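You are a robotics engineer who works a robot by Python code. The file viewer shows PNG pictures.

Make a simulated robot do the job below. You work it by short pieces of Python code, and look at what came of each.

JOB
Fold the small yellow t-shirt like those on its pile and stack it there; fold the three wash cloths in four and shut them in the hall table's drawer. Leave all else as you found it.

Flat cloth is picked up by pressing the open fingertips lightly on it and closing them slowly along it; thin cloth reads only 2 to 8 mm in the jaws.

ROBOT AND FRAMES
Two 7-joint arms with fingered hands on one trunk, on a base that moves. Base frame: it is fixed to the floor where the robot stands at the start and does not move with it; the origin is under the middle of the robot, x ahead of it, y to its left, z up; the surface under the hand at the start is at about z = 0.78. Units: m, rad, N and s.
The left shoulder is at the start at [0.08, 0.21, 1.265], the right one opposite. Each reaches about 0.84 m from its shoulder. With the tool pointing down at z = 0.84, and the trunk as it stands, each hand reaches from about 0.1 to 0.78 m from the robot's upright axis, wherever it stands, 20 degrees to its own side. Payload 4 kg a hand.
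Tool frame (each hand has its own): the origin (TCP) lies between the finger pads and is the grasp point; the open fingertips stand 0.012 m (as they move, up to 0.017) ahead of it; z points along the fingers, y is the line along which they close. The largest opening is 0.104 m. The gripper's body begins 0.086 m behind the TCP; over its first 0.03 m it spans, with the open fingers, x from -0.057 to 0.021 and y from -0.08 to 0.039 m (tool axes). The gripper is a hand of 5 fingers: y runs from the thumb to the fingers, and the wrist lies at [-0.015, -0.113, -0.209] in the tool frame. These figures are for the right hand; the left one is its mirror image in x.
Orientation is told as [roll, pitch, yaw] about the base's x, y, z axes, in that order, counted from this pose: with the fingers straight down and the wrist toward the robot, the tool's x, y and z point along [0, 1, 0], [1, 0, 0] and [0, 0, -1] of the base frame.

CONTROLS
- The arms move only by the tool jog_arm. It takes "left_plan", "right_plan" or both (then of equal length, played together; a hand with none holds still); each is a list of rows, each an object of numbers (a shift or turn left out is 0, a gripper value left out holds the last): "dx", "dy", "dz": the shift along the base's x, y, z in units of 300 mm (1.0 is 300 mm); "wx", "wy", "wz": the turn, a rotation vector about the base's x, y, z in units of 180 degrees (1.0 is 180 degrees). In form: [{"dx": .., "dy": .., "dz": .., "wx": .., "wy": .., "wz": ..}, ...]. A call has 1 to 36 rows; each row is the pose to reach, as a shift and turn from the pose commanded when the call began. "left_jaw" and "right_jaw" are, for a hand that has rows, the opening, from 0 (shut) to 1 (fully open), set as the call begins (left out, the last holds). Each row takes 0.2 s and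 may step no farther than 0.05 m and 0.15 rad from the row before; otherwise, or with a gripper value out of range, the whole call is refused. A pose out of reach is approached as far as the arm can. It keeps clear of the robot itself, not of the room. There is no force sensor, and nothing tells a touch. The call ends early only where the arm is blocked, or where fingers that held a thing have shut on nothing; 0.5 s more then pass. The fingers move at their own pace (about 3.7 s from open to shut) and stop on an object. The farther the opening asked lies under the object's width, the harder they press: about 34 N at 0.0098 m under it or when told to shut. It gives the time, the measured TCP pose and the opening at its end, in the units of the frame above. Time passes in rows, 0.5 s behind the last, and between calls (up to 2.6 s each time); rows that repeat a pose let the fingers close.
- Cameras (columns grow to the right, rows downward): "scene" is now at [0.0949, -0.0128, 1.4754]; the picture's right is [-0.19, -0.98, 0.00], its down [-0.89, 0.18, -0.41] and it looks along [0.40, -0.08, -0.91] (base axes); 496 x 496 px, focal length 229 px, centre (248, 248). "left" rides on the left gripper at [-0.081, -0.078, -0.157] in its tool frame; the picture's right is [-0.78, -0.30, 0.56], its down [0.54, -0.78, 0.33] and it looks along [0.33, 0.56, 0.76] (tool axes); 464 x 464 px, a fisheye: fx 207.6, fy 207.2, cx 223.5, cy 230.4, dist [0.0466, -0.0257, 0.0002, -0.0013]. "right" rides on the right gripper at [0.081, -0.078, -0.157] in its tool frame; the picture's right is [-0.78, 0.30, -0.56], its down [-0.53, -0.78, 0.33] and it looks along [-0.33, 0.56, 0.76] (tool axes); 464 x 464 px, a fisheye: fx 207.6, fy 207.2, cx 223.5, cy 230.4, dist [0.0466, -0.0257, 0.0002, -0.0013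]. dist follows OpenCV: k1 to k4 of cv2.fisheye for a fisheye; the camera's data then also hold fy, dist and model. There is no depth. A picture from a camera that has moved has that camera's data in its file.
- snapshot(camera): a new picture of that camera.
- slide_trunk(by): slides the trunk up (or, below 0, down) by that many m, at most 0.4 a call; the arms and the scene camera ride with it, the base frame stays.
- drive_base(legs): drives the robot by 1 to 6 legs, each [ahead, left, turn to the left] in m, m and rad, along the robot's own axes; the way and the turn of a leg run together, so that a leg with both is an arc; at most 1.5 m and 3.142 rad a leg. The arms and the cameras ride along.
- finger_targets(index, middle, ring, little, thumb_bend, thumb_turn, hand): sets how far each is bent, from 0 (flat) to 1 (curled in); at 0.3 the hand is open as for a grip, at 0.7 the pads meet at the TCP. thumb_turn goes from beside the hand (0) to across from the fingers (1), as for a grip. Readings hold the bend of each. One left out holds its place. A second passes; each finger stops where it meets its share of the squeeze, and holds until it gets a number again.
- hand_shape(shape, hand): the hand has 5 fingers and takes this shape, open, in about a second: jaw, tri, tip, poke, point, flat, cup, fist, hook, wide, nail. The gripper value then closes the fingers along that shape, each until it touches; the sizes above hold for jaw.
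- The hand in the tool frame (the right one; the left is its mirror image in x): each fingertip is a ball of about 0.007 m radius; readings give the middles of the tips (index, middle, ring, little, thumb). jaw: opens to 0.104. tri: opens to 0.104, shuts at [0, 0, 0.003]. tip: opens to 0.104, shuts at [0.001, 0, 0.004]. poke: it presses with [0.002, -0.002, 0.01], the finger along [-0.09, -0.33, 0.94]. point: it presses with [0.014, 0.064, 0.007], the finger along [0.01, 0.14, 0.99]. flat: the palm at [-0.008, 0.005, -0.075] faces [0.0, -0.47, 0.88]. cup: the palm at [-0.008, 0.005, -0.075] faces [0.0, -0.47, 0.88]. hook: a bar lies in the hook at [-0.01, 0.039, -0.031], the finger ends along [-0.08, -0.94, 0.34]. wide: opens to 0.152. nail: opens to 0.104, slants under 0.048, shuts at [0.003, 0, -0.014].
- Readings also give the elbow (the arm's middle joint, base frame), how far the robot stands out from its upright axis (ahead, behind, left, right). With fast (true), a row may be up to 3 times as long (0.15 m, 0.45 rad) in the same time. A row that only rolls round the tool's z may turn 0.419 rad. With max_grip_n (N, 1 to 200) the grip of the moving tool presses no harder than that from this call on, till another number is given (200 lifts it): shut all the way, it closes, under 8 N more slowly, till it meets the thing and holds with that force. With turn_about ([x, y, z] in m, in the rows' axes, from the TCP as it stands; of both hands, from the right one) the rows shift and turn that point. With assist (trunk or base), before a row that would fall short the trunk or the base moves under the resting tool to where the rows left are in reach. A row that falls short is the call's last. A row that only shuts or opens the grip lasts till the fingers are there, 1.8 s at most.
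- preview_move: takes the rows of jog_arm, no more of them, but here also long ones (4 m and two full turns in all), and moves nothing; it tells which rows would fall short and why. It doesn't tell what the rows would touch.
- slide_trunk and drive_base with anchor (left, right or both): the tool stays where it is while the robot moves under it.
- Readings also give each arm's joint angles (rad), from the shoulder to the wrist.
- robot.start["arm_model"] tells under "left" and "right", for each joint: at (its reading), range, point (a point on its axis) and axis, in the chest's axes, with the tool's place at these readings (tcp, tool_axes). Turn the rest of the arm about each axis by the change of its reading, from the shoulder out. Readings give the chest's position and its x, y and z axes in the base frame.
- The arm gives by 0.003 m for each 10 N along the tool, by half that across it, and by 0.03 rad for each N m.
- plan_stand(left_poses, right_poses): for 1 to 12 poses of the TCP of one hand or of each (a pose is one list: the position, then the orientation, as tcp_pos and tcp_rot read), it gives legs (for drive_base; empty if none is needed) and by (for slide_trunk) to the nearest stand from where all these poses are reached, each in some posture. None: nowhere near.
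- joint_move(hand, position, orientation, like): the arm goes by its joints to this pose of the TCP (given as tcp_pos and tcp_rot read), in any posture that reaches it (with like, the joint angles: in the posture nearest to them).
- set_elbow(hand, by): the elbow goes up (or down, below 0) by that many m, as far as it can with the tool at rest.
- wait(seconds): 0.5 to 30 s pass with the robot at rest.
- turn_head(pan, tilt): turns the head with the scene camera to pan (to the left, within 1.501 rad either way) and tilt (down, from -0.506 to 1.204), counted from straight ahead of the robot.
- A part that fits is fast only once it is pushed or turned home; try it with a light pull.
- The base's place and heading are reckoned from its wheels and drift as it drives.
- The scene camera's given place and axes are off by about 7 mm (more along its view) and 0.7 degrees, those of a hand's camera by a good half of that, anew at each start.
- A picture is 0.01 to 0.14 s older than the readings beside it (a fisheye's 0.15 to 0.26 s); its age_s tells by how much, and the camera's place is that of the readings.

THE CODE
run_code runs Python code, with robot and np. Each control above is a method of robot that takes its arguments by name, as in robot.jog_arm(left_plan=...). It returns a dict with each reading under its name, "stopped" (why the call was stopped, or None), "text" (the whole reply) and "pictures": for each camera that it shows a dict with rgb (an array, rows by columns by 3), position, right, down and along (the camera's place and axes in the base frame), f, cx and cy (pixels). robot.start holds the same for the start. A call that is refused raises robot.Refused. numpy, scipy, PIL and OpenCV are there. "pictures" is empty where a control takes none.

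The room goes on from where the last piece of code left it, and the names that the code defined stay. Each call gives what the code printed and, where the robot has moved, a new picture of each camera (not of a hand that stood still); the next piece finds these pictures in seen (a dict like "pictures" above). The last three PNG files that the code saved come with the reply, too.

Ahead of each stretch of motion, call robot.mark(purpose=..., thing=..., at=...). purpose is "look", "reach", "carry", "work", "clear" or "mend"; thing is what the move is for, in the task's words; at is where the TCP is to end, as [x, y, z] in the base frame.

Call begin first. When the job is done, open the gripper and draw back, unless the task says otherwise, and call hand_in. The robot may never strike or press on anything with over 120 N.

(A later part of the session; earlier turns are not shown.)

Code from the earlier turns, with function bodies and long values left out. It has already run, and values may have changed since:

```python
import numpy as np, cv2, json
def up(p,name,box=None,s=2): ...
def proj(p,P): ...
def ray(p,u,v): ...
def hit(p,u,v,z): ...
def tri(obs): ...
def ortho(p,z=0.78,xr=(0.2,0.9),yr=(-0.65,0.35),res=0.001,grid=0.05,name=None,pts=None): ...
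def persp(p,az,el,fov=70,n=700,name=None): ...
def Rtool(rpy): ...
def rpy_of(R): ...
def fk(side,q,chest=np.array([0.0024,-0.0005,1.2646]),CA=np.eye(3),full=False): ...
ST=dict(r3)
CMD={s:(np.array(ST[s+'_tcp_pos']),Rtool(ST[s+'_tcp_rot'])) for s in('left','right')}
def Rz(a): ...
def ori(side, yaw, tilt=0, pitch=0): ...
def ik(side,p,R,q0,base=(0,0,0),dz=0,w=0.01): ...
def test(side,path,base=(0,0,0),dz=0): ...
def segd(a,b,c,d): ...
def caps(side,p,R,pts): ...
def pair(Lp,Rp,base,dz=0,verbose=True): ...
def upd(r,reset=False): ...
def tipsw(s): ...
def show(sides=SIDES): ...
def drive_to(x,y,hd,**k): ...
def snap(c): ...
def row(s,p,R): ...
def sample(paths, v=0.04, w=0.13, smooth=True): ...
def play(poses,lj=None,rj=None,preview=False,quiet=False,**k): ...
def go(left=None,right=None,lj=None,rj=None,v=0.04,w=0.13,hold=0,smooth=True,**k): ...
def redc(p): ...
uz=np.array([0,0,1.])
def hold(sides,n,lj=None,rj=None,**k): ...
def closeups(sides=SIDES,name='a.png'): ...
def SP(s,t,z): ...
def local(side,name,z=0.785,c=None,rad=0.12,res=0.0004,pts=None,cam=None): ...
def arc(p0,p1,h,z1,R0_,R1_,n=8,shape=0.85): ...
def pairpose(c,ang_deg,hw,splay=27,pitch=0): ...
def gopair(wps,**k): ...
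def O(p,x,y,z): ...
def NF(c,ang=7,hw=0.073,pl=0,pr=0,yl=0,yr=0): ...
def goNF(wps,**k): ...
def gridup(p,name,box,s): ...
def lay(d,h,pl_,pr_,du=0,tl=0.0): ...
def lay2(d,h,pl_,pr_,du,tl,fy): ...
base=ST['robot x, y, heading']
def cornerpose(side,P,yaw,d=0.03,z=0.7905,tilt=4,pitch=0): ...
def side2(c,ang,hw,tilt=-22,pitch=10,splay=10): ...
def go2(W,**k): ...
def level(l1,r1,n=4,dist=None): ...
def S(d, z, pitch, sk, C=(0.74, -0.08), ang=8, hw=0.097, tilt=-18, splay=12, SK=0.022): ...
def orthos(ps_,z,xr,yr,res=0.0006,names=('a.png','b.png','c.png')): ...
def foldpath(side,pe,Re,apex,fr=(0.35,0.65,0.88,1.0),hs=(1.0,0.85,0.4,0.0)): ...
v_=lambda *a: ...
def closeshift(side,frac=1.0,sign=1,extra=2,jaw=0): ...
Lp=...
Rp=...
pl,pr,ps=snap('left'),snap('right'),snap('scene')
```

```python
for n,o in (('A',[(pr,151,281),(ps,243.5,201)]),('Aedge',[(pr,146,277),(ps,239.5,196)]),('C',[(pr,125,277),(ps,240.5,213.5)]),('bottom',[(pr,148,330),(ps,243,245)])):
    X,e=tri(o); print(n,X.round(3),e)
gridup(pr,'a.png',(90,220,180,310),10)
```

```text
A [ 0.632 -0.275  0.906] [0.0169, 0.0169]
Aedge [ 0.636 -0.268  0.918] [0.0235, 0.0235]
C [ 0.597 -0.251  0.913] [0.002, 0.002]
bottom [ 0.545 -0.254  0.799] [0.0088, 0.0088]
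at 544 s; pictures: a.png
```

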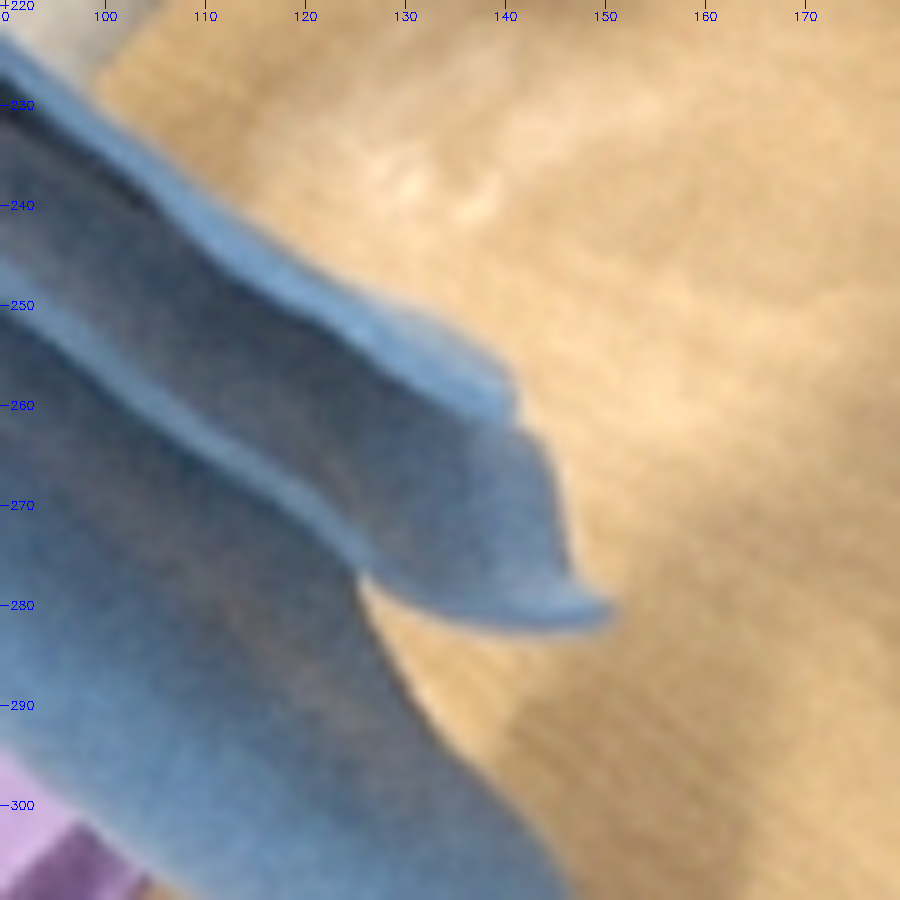

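```python
for n,o in (('A',[(pr,141,262),(ps,243.5,201)]),('Aedge',[(pr,141,256),(ps,239.5,196)]),('C',[(pr,151,281),(ps,240.5,213.5)]),('Cup',[(pr,125,275),(ps,239.5,195)]),('Cup2',[(pr,125,275),(ps,240,205)])):
    X,e=tri(o); print(n,X.round(3),e)
```

```text
A [ 0.633 -0.266  0.923] [0.0031, 0.0031]
Aedge [ 0.642 -0.258  0.929] [0.0083, 0.0083]
C [ 0.621 -0.255  0.875] [0.005, 0.005]
Cup [ 0.618 -0.265  0.945] [0.0224, 0.0224]
Cup2 [ 0.608 -0.257  0.928] [0.0108, 0.0108]
at 544 s; pictures: none, as the robot has not moved
```

```python
robot.mark(purpose='reach',thing='blue wash cloth',at=[0.637,-0.245,0.942])
RR=ori('right',6,-72,0); ap=RR[:,2].copy(); ap[2]=0; ap/=np.linalg.norm(ap); print(ap)
P=np.array([0.637,-0.245,0.943])
Rp=[(P-0.10*ap+0.006*uz,ori('right',12,-66,0)),(P-0.048*ap,RR)]
pair([CMD['left']]*2,Rp,base)
go(right=Rp,rj=0.3,v=[0.035,0.022])
pl,pr,ps=snap('left'),snap('right'),snap('scene')
gridup(pr,'a.png',(100,180,280,350),5); gridup(ps,'c.png',(205,160,295,235),10)
print(tipsw('right').round(3))
```

```text
[-0.10452846  0.9945219   0.        ]
  gap 0.182 | l e0.000 a0.00 ext0.53 q6 -1.88 elb[0.47 0.05 1.19] | r e0.000 a0.00 ext0.49 q6 -1.22 elb[ 0.28 -0.53  1.01]
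  gap 0.152 | l e0.000 a0.00 ext0.53 q6 -1.88 elb[0.47 0.05 1.19] | r e0.000 a0.00 ext0.47 q6 -1.05 elb[ 0.25 -0.5   0.99]
t 545.8 stopped None base [0.0994, -0.2032, 0.139] chest z 1.2642
  right [ 0.6422 -0.2938  0.9429] dev mm [ 0.2 -1.1 -0.1] rot dev [0.    0.003 0.   ] open 0.0295 tip bottom z [0.9406 0.9234 0.9097 0.8989 0.9348] elb [ 0.25 -0.47  0.98]
[[ 0.665 -0.286  0.948]
 [ 0.665 -0.291  0.93 ]
 [ 0.666 -0.3    0.917]
 [ 0.67  -0.317  0.906]
 [ 0.619 -0.293  0.942]]
at 546 s; pictures: scene, right, a.png, c.png
```

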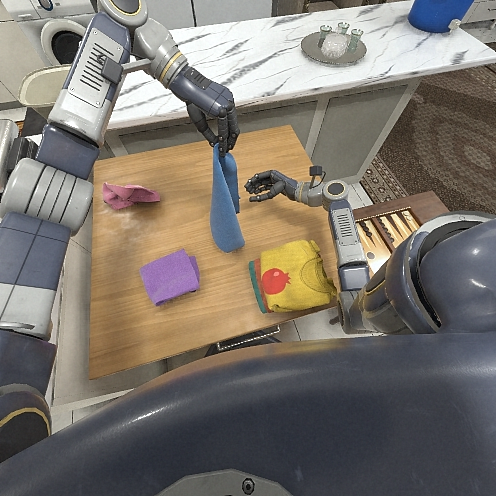

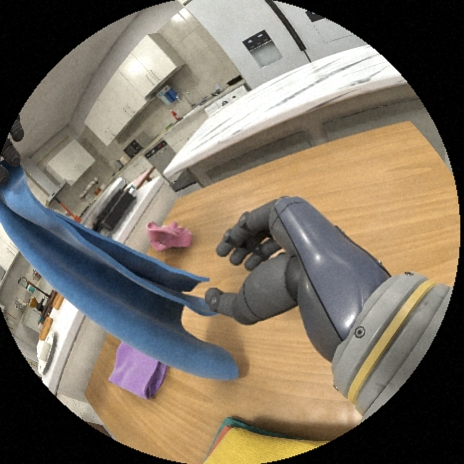

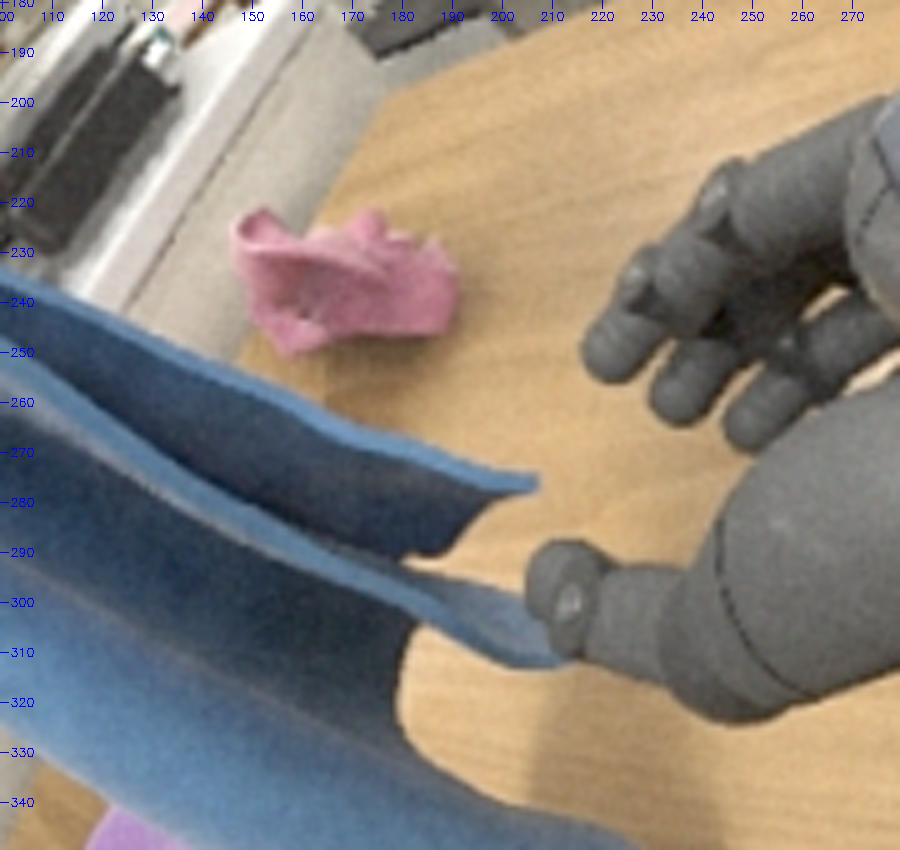

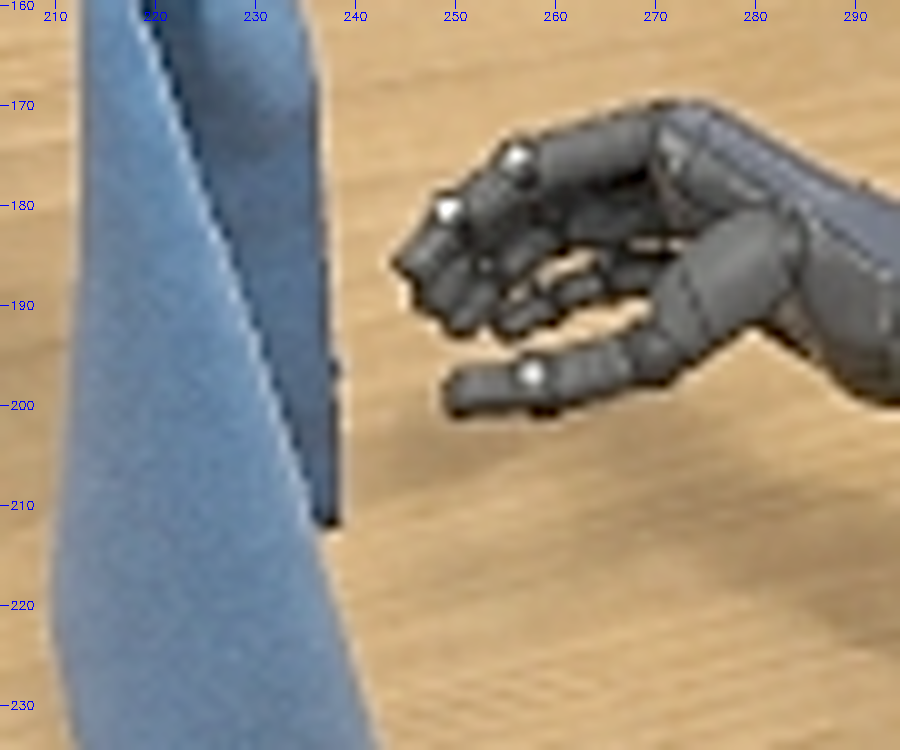

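```python
print(ST.keys() if isinstance(ST,dict) else ST)
print(CMD)
pr=snap('right'); pl=snap('left'); ps=snap('scene')
up(pr,'r.png',(0,0,464,464),2); up(ps,'s.png',(0,0,496,496),2); up(pl,'l.png',(0,0,464,464),2)
```

```text
dict_keys(['stopped', 'text', 'clock', 'left_tcp_pos', 'left_tcp_rot', 'left_opening', 'left_shape', 'left_bend', 'left_fingertips', 'left_joint angles', 'left_elbow', 'right_tcp_pos', 'right_tcp_rot', 'right_opening', 'right_shape', 'right_bend', 'right_fingertips', 'right_joint angles', 'right_elbow', 'trunk travel left (down, up)', 'robot x, y, heading', 'stands out', 'chest position', 'chest axes', 'head pan, tilt', 'pictures', "left joints allow a turn about the tool's z of", "right joints allow a turn about the tool's z of", 'left hand out of reach, approached as far as the arm can', 'stopped in row 7 (right hand)'])
{'left': (array([ 0.59, -0.22,  1.15]), array([[ 0.87958771, -0.44321286, -0.17288095],
       [-0.46768508, -0.87216022, -0.14355212],
       [-0.08715574,  0.20712052, -0.97442545]])), 'right': (array([ 0.64201737, -0.29273705,  0.943     ]), array([[-3.23010715e-02,  9.94521895e-01, -9.94124761e-02],
       [ 3.07324167e-01,  1.04528463e-01,  9.45846529e-01],
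       [ 9.51056516e-01,  2.22044605e-16, -3.09016994e-01]]))}
at 547 s; pictures: r.png, s.png, l.png
```

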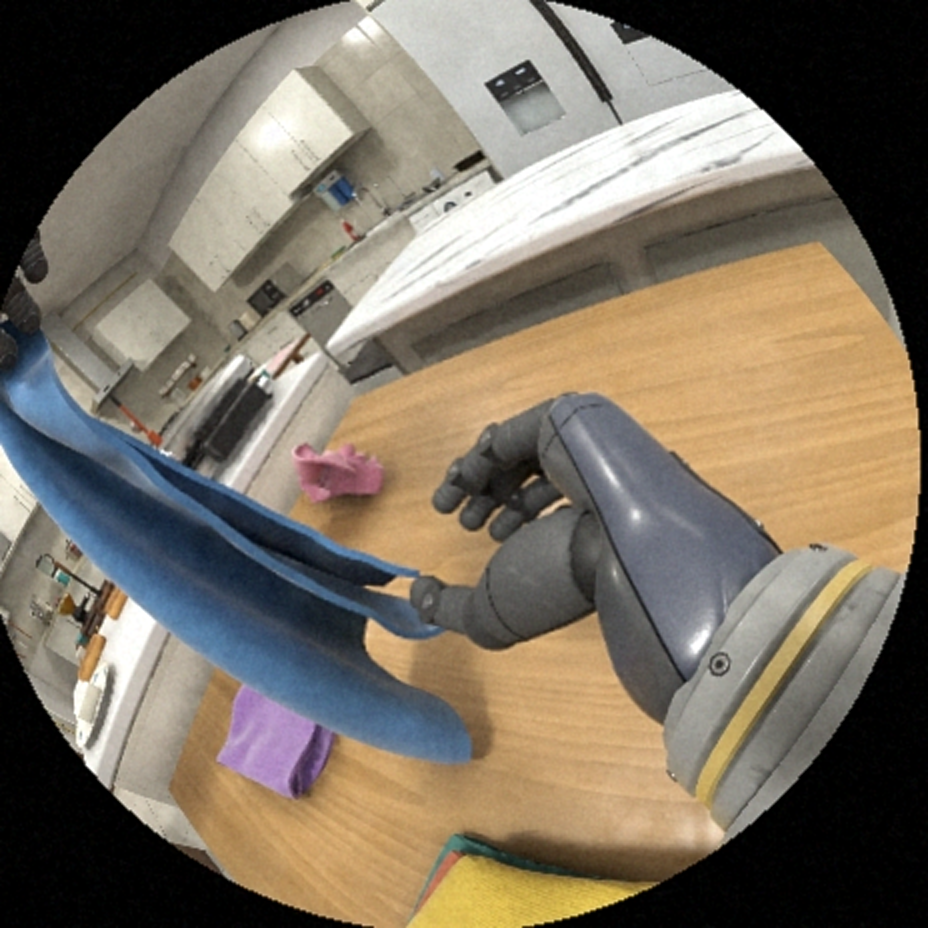

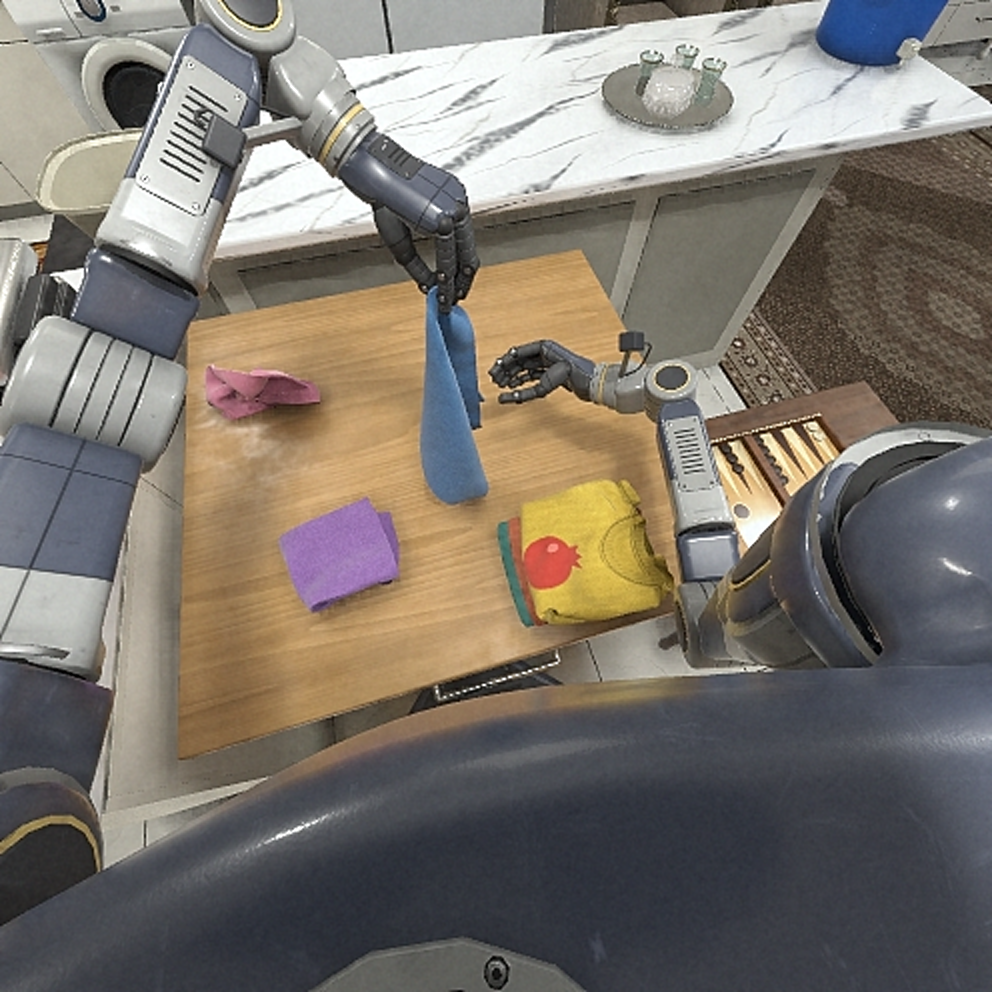

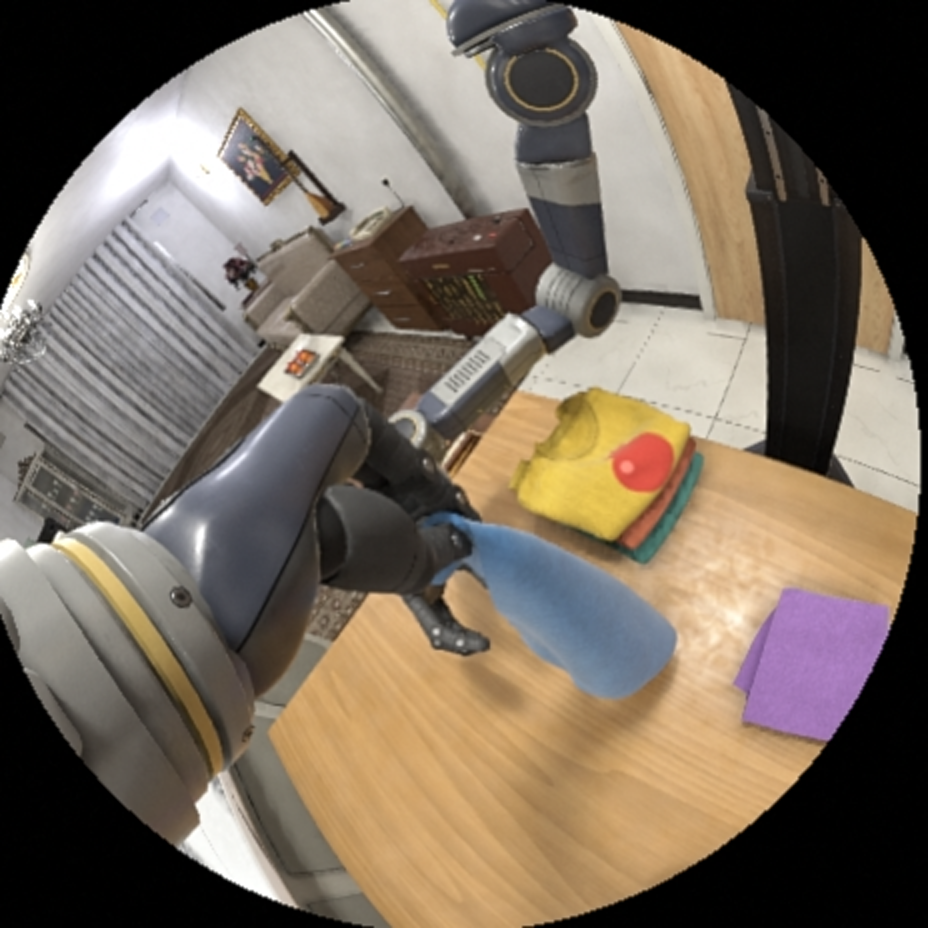

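```python
gridup(pr,'r.png',(130,200,260,340),7); gridup(ps,'s.png',(200,130,290,260),7)
print(tipsw('right').round(3), ST['right_opening'])
for t in tipsw('right'): print(proj(pr,t).round(1), proj(ps,t+np.array([0.008,0.008,0])).round(1))
```

```text
[[ 0.665 -0.286  0.948]
 [ 0.665 -0.291  0.93 ]
 [ 0.666 -0.3    0.917]
 [ 0.67  -0.317  0.906]
 [ 0.619 -0.293  0.942]] 0.0295
[221.5 245.2] [245.8 185.4]
[235.2 254.9] [247.7 189.1]
[248.8 261.3] [250.2 191.5]
[268.8 263.4] [255.3 192. ]
[211.6 291.5] [250.7 198.5]
at 547 s; pictures: r.png, s.png
```

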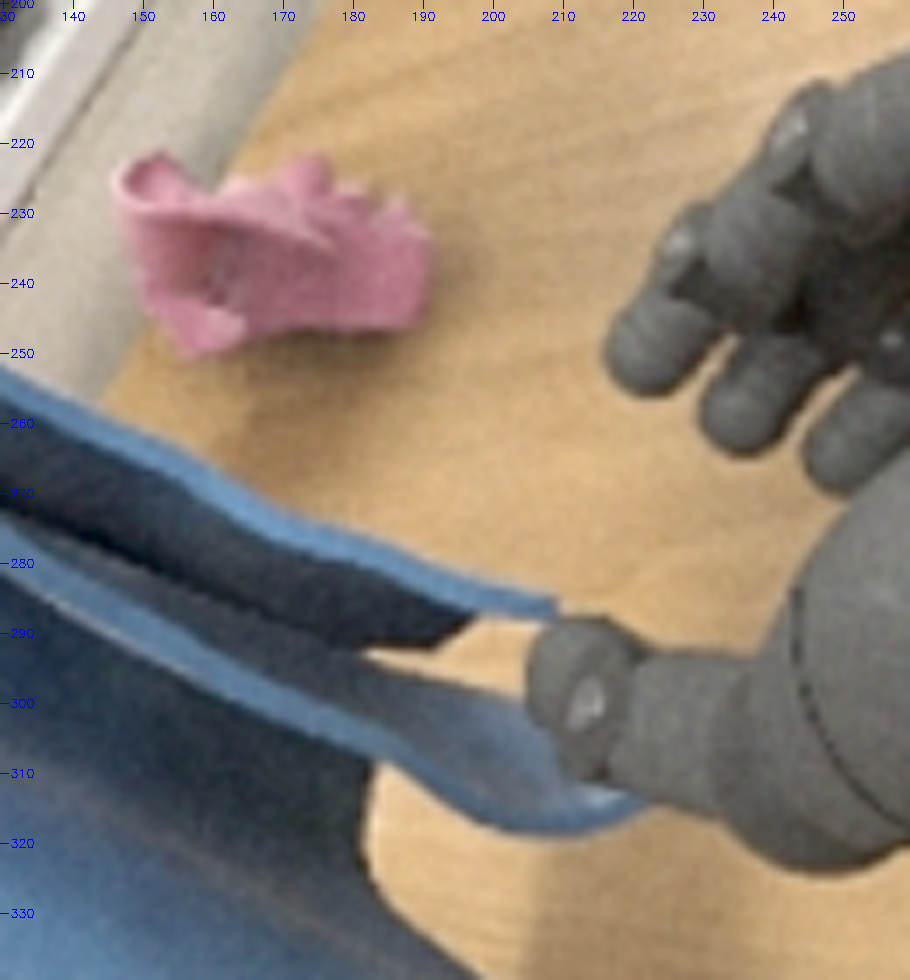

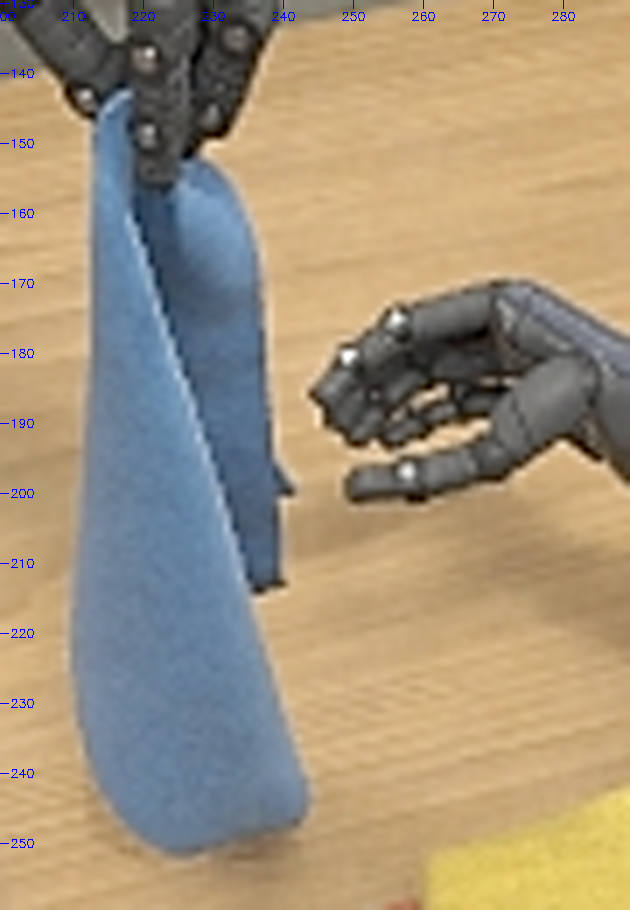

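```python
pr=snap('right'); ps=snap('scene')
gridup(pr,'r.png',(130,200,260,340),7); gridup(ps,'s.png',(200,130,290,260),7)
ps2=dict(ps); ps2['position']=np.array(ps['position'])-np.array([0.008,0.008,0])
print(tri([(pr,209,286),(ps2,241.7,200)]))
print(tri([(pr,226,312),(ps2,240,213)]))
print(tri([(pr,234,372),(ps2,243,246)]))
for d in (0.17,0.19,0.21,0.23,0.25):
    print(d,(np.array(pr['position'])+d*ray(pr,209,286)).round(3),(np.array(pr['position'])+d*ray(pr,180,279)).round(3),(np.array(pr['position'])+d*ray(pr,180,305)).round(3))
print(pr['position'])
```

```text
(array([ 0.6301228 , -0.26779314,  0.92466371]), [0.0006, 0.0006])
(array([ 0.61858112, -0.25973299,  0.87489089]), [0.0011, 0.0011])
(array([ 0.54518757, -0.25383335,  0.79461863]), [0.0034, 0.0034])
0.17 [ 0.618 -0.304  0.957] [ 0.613 -0.288  0.975] [ 0.595 -0.291  0.965]
0.19 [ 0.623 -0.289  0.944] [ 0.617 -0.272  0.964] [ 0.596 -0.276  0.953]
0.21 [ 0.627 -0.275  0.931] [ 0.621 -0.256  0.953] [ 0.598 -0.26   0.941]
0.23 [ 0.632 -0.261  0.918] [ 0.625 -0.24   0.942] [ 0.6   -0.244  0.929]
0.25 [ 0.637 -0.246  0.904] [ 0.629 -0.224  0.93 ] [ 0.602 -0.228  0.917]
[ 0.5784 -0.4257  1.0684]
at 547 s; pictures: r.png, s.png
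```

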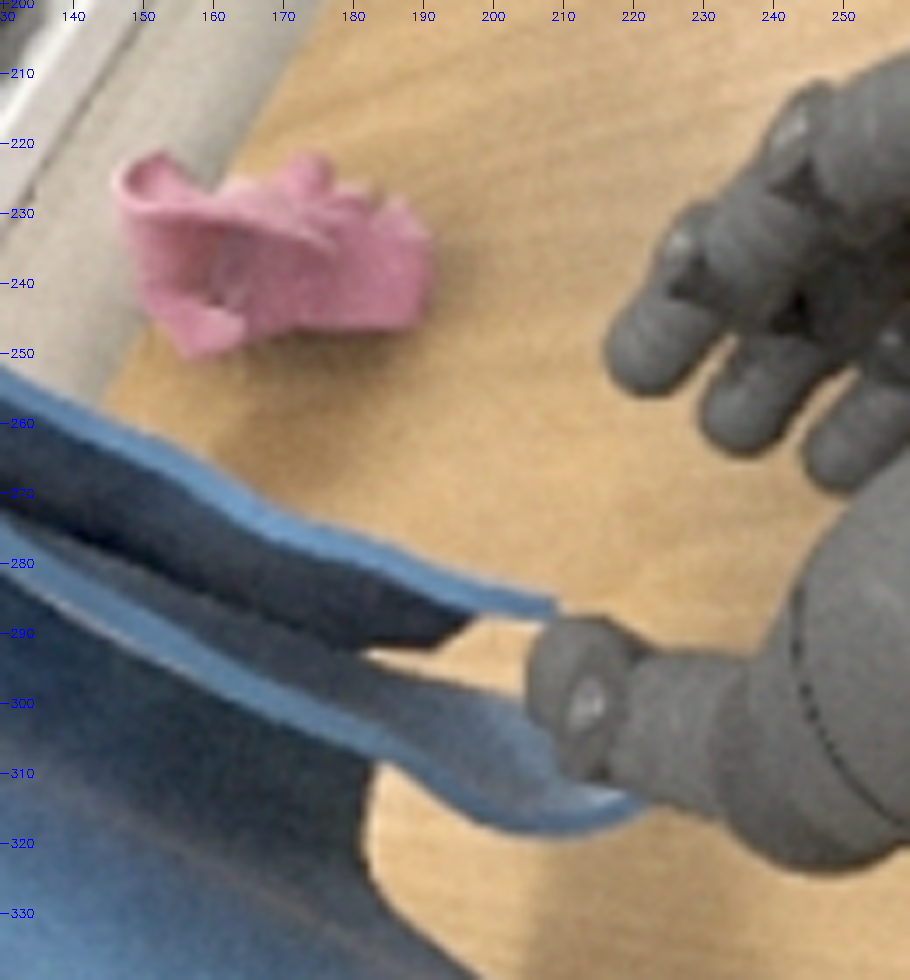

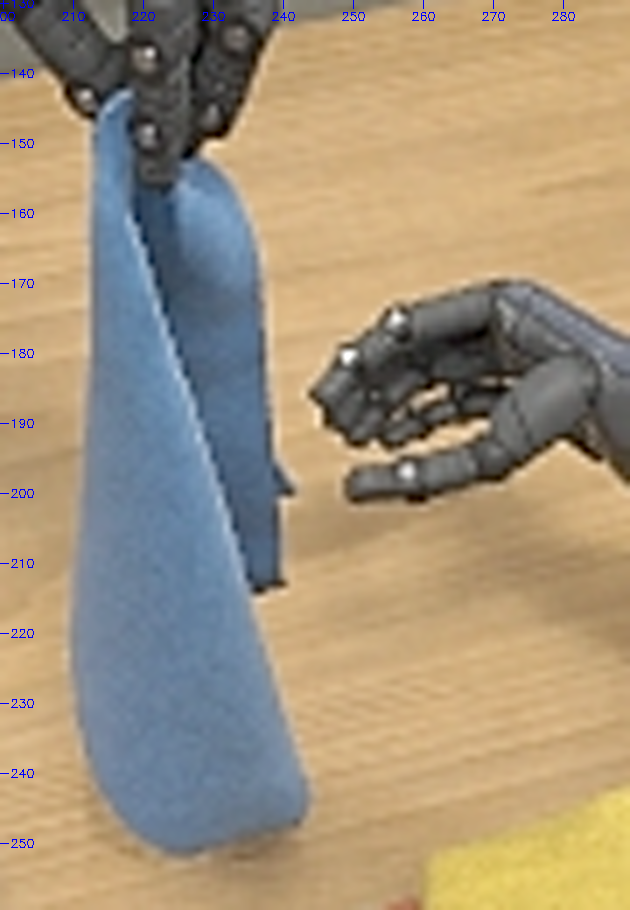

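```python
RR=CMD['right'][1]
P=np.array([0.632,-0.243,0.944]); ap=np.array([-0.105,0.995,0])
robot.mark(purpose='reach',thing='blue wash cloth, second corner',at=P.tolist())
go(right=[(P-0.032*ap,RR),(P,RR)],v=0.02)
pr=snap('right'); gridup(pr,'r0.png',(130,200,260,340),6)
hold(['right'],2,None,0)
print(ST['right_opening'])
pr=snap('right'); ps=snap('scene')
gridup(pr,'r.png',(130,200,260,340),6); gridup(ps,'s.png',(200,130,290,260),7)
```

```text
t 547.8 stopped None base [0.0994, -0.2032, 0.139] chest z 1.2642
  right [ 0.6325 -0.2429  0.9438] dev mm [ 0.5  0.1 -0.2] rot dev [-0.002  0.003  0.   ] open 0.0298 tip bottom z [0.9415 0.9243 0.9106 0.8998 0.9353] elb [ 0.24 -0.45  0.97]
t 550.9 stopped None base [0.0994, -0.2032, 0.139] chest z 1.2642
  right [ 0.6325 -0.2434  0.9437] dev mm [ 0.5 -0.4 -0.3] rot dev [0.    0.003 0.   ] open 0.0 tip bottom z [0.942  0.9232 0.91   0.8996 0.9344] elb [ 0.24 -0.45  0.97]
0.0
at 551 s; pictures: scene, right, r0.png, r.png, s.png
```

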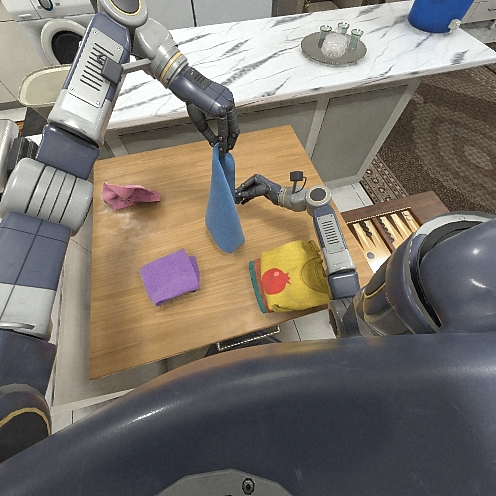

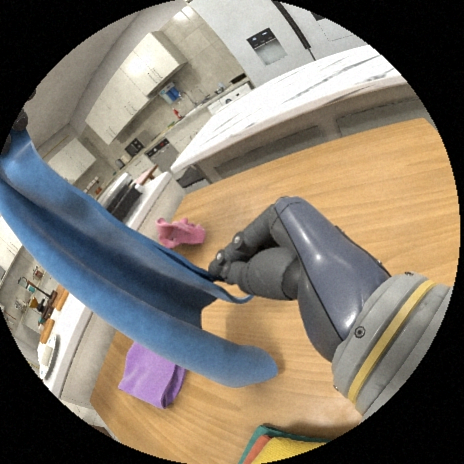

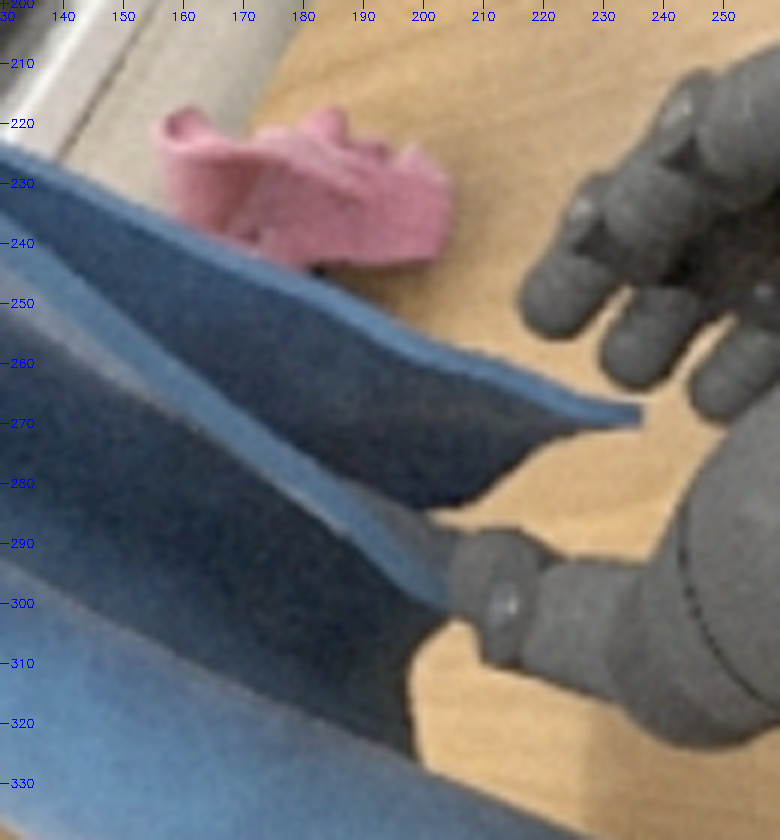

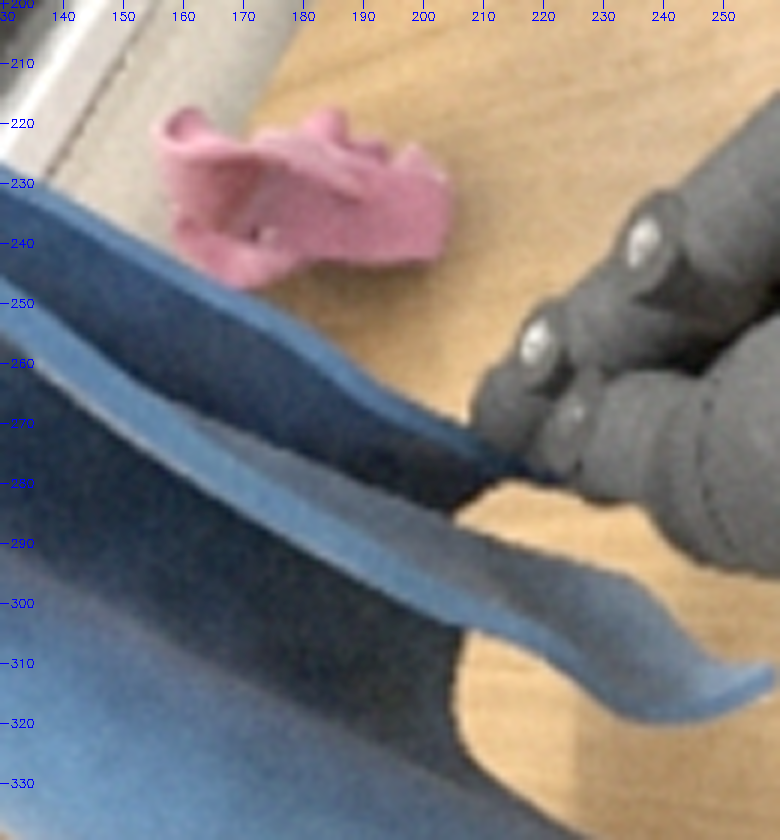

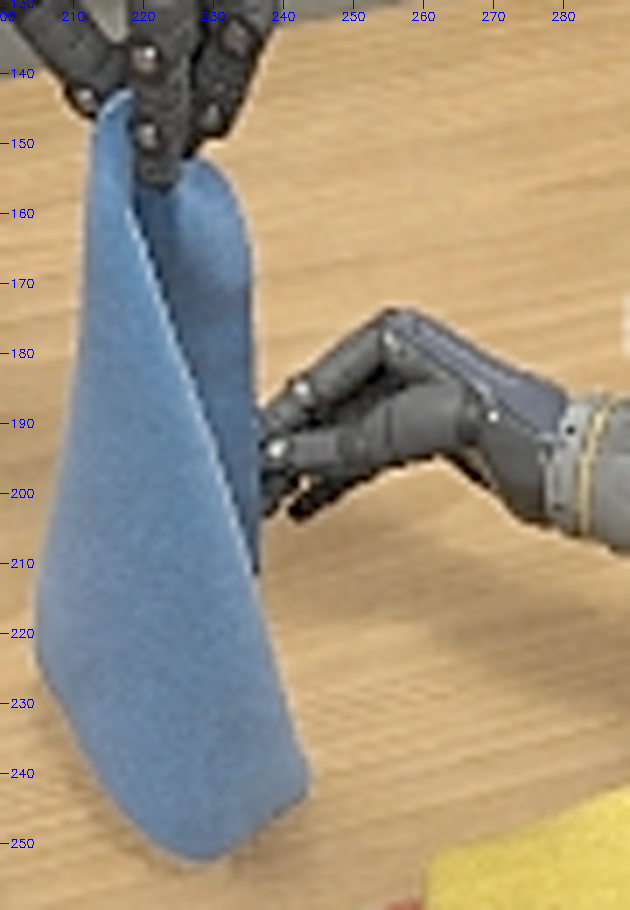

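```python
print(ST['left_opening'],ST['right_opening'],ST['left_bend'],ST['right_bend'])
print(np.array(ST['left_fingertips']).round(4)); print(np.array(ST['right_fingertips']).round(4))
pl=snap('left'); gridup(pl,'l.png',(170,200,350,370),5); gridup(pr,'r.png',(180,240,260,310),11)
print(np.linalg.norm(CMD['left'][0]-CMD['right'][0]))
```

```text
0.0 0.0 [0.7, 0.71, 0.72, 0.72, 0.7, 1.0] [0.7, 0.71, 0.72, 0.72, 0.7, 1.0]
[[-0.0059  0.0031  0.0043]
 [ 0.0112  0.0033  0.0045]
 [ 0.0282 -0.0006  0.0013]
 [ 0.0429  0.0026 -0.0125]
 [ 0.0015 -0.0026  0.0012]]
[[ 0.0071  0.0011  0.0047]
 [-0.0128  0.0013  0.0042]
 [-0.0281  0.0004 -0.0001]
 [-0.0428  0.0019 -0.0116]
 [-0.002   0.0045  0.0013]]
0.2114923166453098
at 553 s; pictures: l.png, r.png
```

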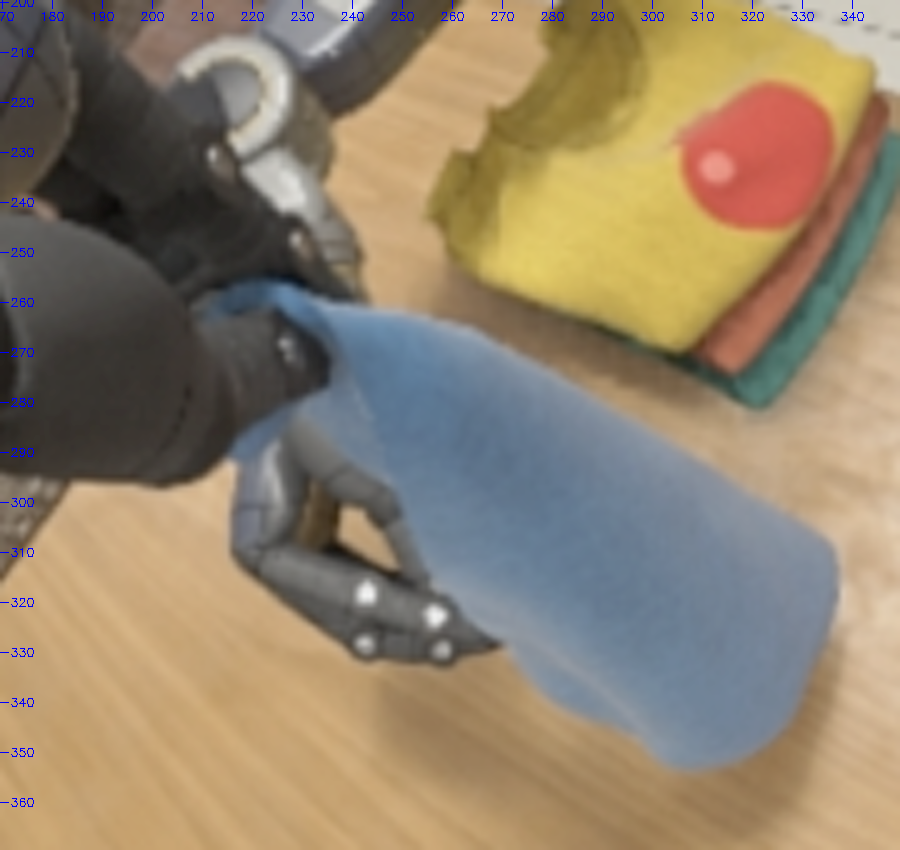

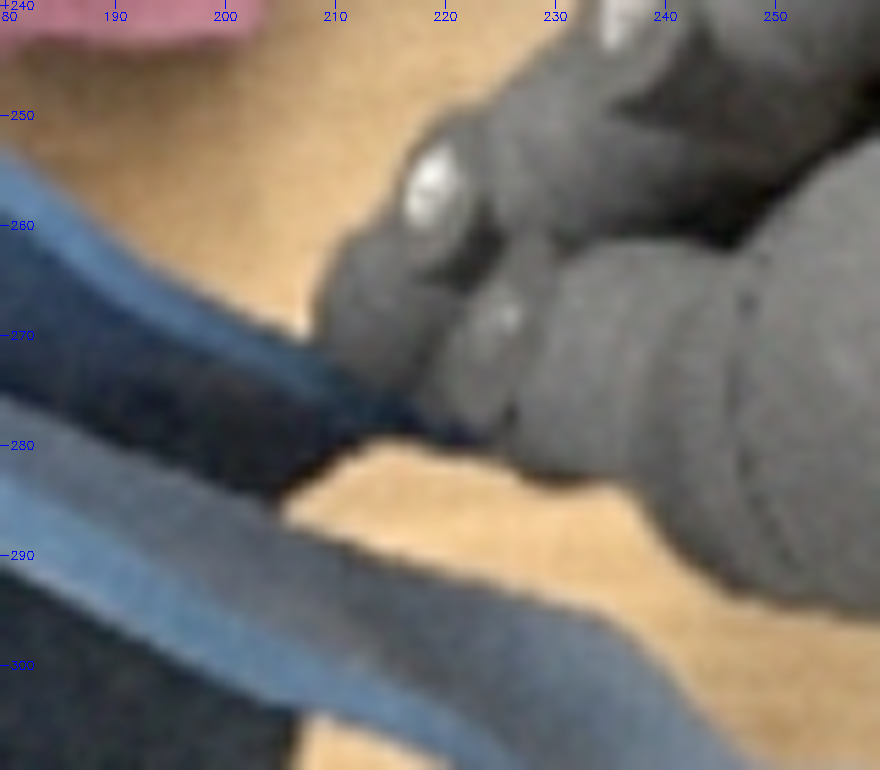

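```python
p0=dict(pr); p0['position']=np.array([0.5784,-0.4257,1.0684])
print(pr['position'])
print('A',tri([(p0,209,286),(pr,236,268)]))
print('A3',tri([(p0,209,286),(pr,236,268),(ps2,241.7,200)]))
print('C',tri([(pr,258,312),(ps2,240,213)]))
print('kink',tri([(p0,192,292),(pr,208,283)]))
for d in (0.17,0.19,0.21,0.23,0.25):
    print(d,(np.array(pr['position'])+d*ray(pr,236,268)).round(3),(np.array(pr['position'])+d*ray(pr,200,257)).round(3))
ps=snap('scene'); gridup(ps,'s.png',(215,170,265,220),16)
```

```text
[ 0.5683 -0.3758  1.0691]
A (array([ 0.64148311, -0.24244804,  0.91196528]), [0.0096, 0.0096])
A3 (array([ 0.62999101, -0.26551007,  0.93278717]), [0.008, 0.012, 0.0047])
C (array([ 0.61379667, -0.25863943,  0.88362058]), [0.0002, 0.0002])
kink (array([ 0.65211602, -0.11829235,  0.82964561]), [0.0083, 0.0083])
0.17 [ 0.629 -0.268  0.952] [ 0.625 -0.247  0.974]
0.19 [ 0.636 -0.256  0.938] [ 0.632 -0.232  0.963]
0.21 [ 0.643 -0.243  0.925] [ 0.639 -0.217  0.951]
0.23 [ 0.651 -0.231  0.911] [ 0.646 -0.202  0.94 ]
0.25 [ 0.658 -0.218  0.897] [ 0.652 -0.187  0.929]
at 555 s; pictures: s.png
```

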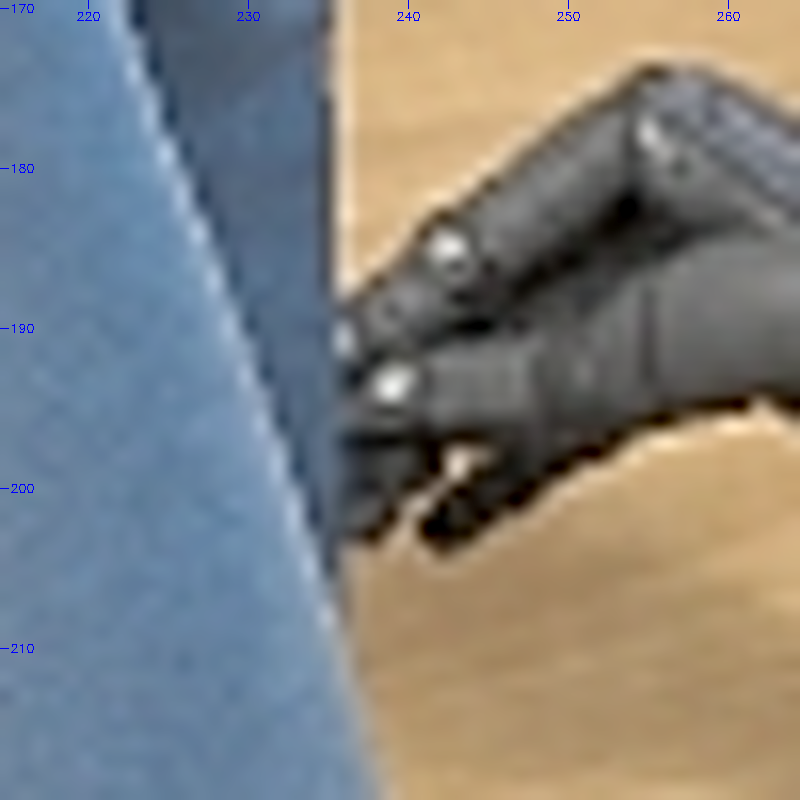

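```python
robot.mark(purpose='mend',thing='blue wash cloth, second corner',at=P.tolist())
hold(['right'],2,None,0.26)
pr=snap('right'); ps=snap('scene'); pl=snap('left')
gridup(pr,'r.png',(150,220,270,330),7); gridup(ps,'s.png',(200,150,280,260),8); gridup(pl,'l.png',(230,280,330,370),8)
```

```text
t 556.9 stopped None base [0.0994, -0.2032, 0.139] chest z 1.2642
  right [ 0.6324 -0.2434  0.9437] dev mm [ 0.4 -0.4 -0.3] rot dev [0.    0.003 0.   ] open 0.0247 tip bottom z [0.9408 0.9254 0.9096 0.8999 0.9355] elb [ 0.24 -0.45  0.97]
at 557 s; pictures: scene, right, r.png, s.png, l.png
```

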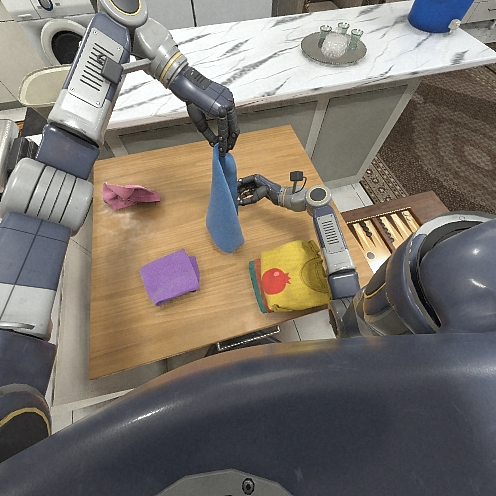

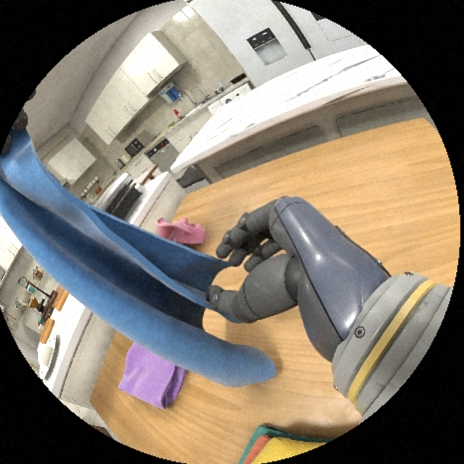

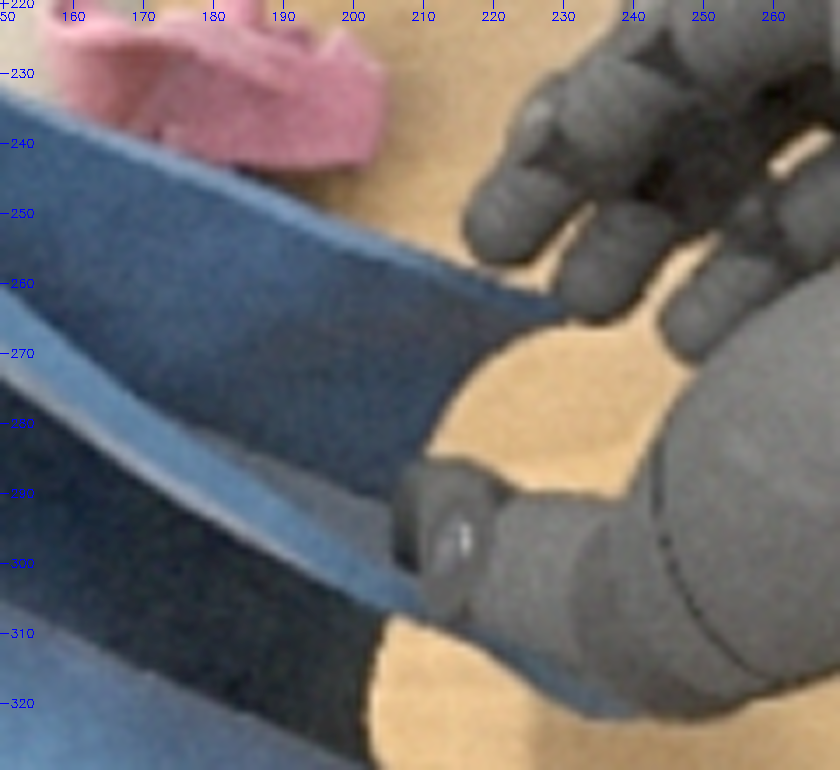

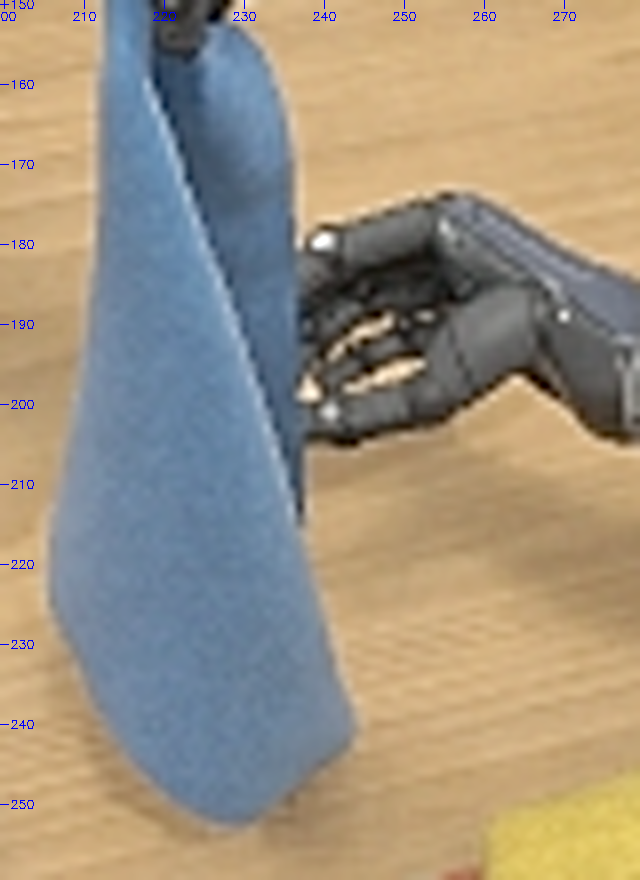

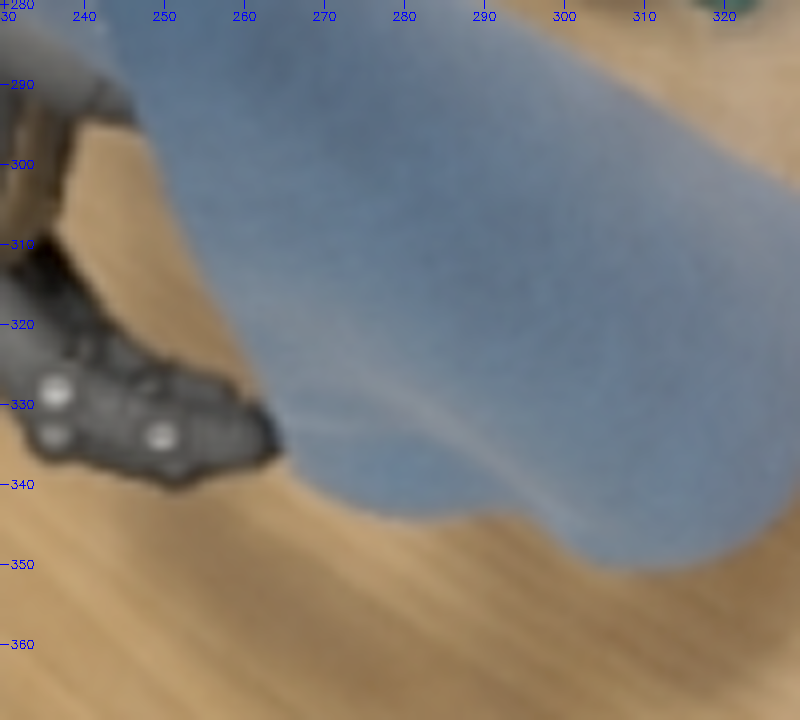

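```python
print('A',tri([(pr,231,264),(pl,266,338)]))
print(tipsw('right').round(3))
for t in tipsw('right'): print(proj(pr,t).round(1),proj(pl,t).round(1))
# bottom edge of the flap: epipolar match
Lpts=[(266,338),(270,341),(275,343.5),(280,344.5),(286,344.3),(292,343.5),(296,344)]
Rpts=[(231,264),(226,266),(221,269),(216,274),(213,279),(210,284)]
for r_ in Rpts:
    res=[(tri([(pr,*r_),(pl,*l_)])) for l_ in Lpts]
    k=int(np.argmin([x[1][0] for x in res])); print(r_,Lpts[k],res[k][0].round(3),res[k][1])
Lpts=[(266,338),(263,330),(259,322),(254,312),(250,303),(247,295),(243,283)]
Rpts=[(231,264),(220,260),(210,256),(200,252),(185,246),(170,240),(150,232)]
for r_ in Rpts:
    res=[(tri([(pr,*r_),(pl,*l_)])) for l_ in Lpts]
    k=int(np.argmin([x[1][0] for x in res])); print('up',r_,Lpts[k],res[k][0].round(3),res[k][1])
print(pl['position'])
up(pr,'r.png',(0,100,330,420),3)
```

```text
A (array([ 0.65042696, -0.23330986,  0.9233649 ]), [0.0019, 0.0019])
[[ 0.653 -0.237  0.948]
 [ 0.653 -0.24   0.932]
 [ 0.654 -0.25   0.917]
 [ 0.657 -0.266  0.907]
 [ 0.611 -0.243  0.942]]
[221.5 247.4] [259.5 335.7]
[233.1 255.6] [261.5 335.5]
[248.7 263.5] [261.4 333.5]
[266.9 265.5] [257.  330.3]
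[212.5 288.7] [273.9 316.6]
(231, 264) (270, 341) [ 0.652 -0.227  0.916] [0.0001, 0.0001]
(226, 266) (275, 343.5) [ 0.65  -0.217  0.913] [0.0007, 0.0007]
(221, 269) (280, 344.5) [ 0.646 -0.209  0.911] [0.0014, 0.0014]
(216, 274) (286, 344.3) [ 0.64  -0.202  0.908] [0.0022, 0.0022]
(213, 279) (286, 344.3) [ 0.636 -0.201  0.908] [0.0012, 0.0012]
(210, 284) (292, 343.5) [ 0.63  -0.195  0.904] [0.0002, 0.0002]
up (231, 264) (254, 312) [ 0.628 -0.27   0.961] [0.0001, 0.0001]
up (220, 260) (254, 312) [ 0.626 -0.265  0.969] [0.0001, 0.0001]
up (210, 256) (254, 312) [ 0.625 -0.262  0.976] [0.0002, 0.0002]
up (200, 252) (254, 312) [ 0.624 -0.258  0.984] [0.0002, 0.0002]
up (185, 246) (250, 303) [ 0.616 -0.265  1.002] [0.0003, 0.0003]
up (170, 240) (250, 303) [ 0.615 -0.259  1.011] [0.0002, 0.0002]
up (150, 232) (250, 303) [ 0.613 -0.252  1.023] [0.0001, 0.0001]
[ 0.5809 -0.0909  1.2948]
at 557 s; pictures: r.png
```

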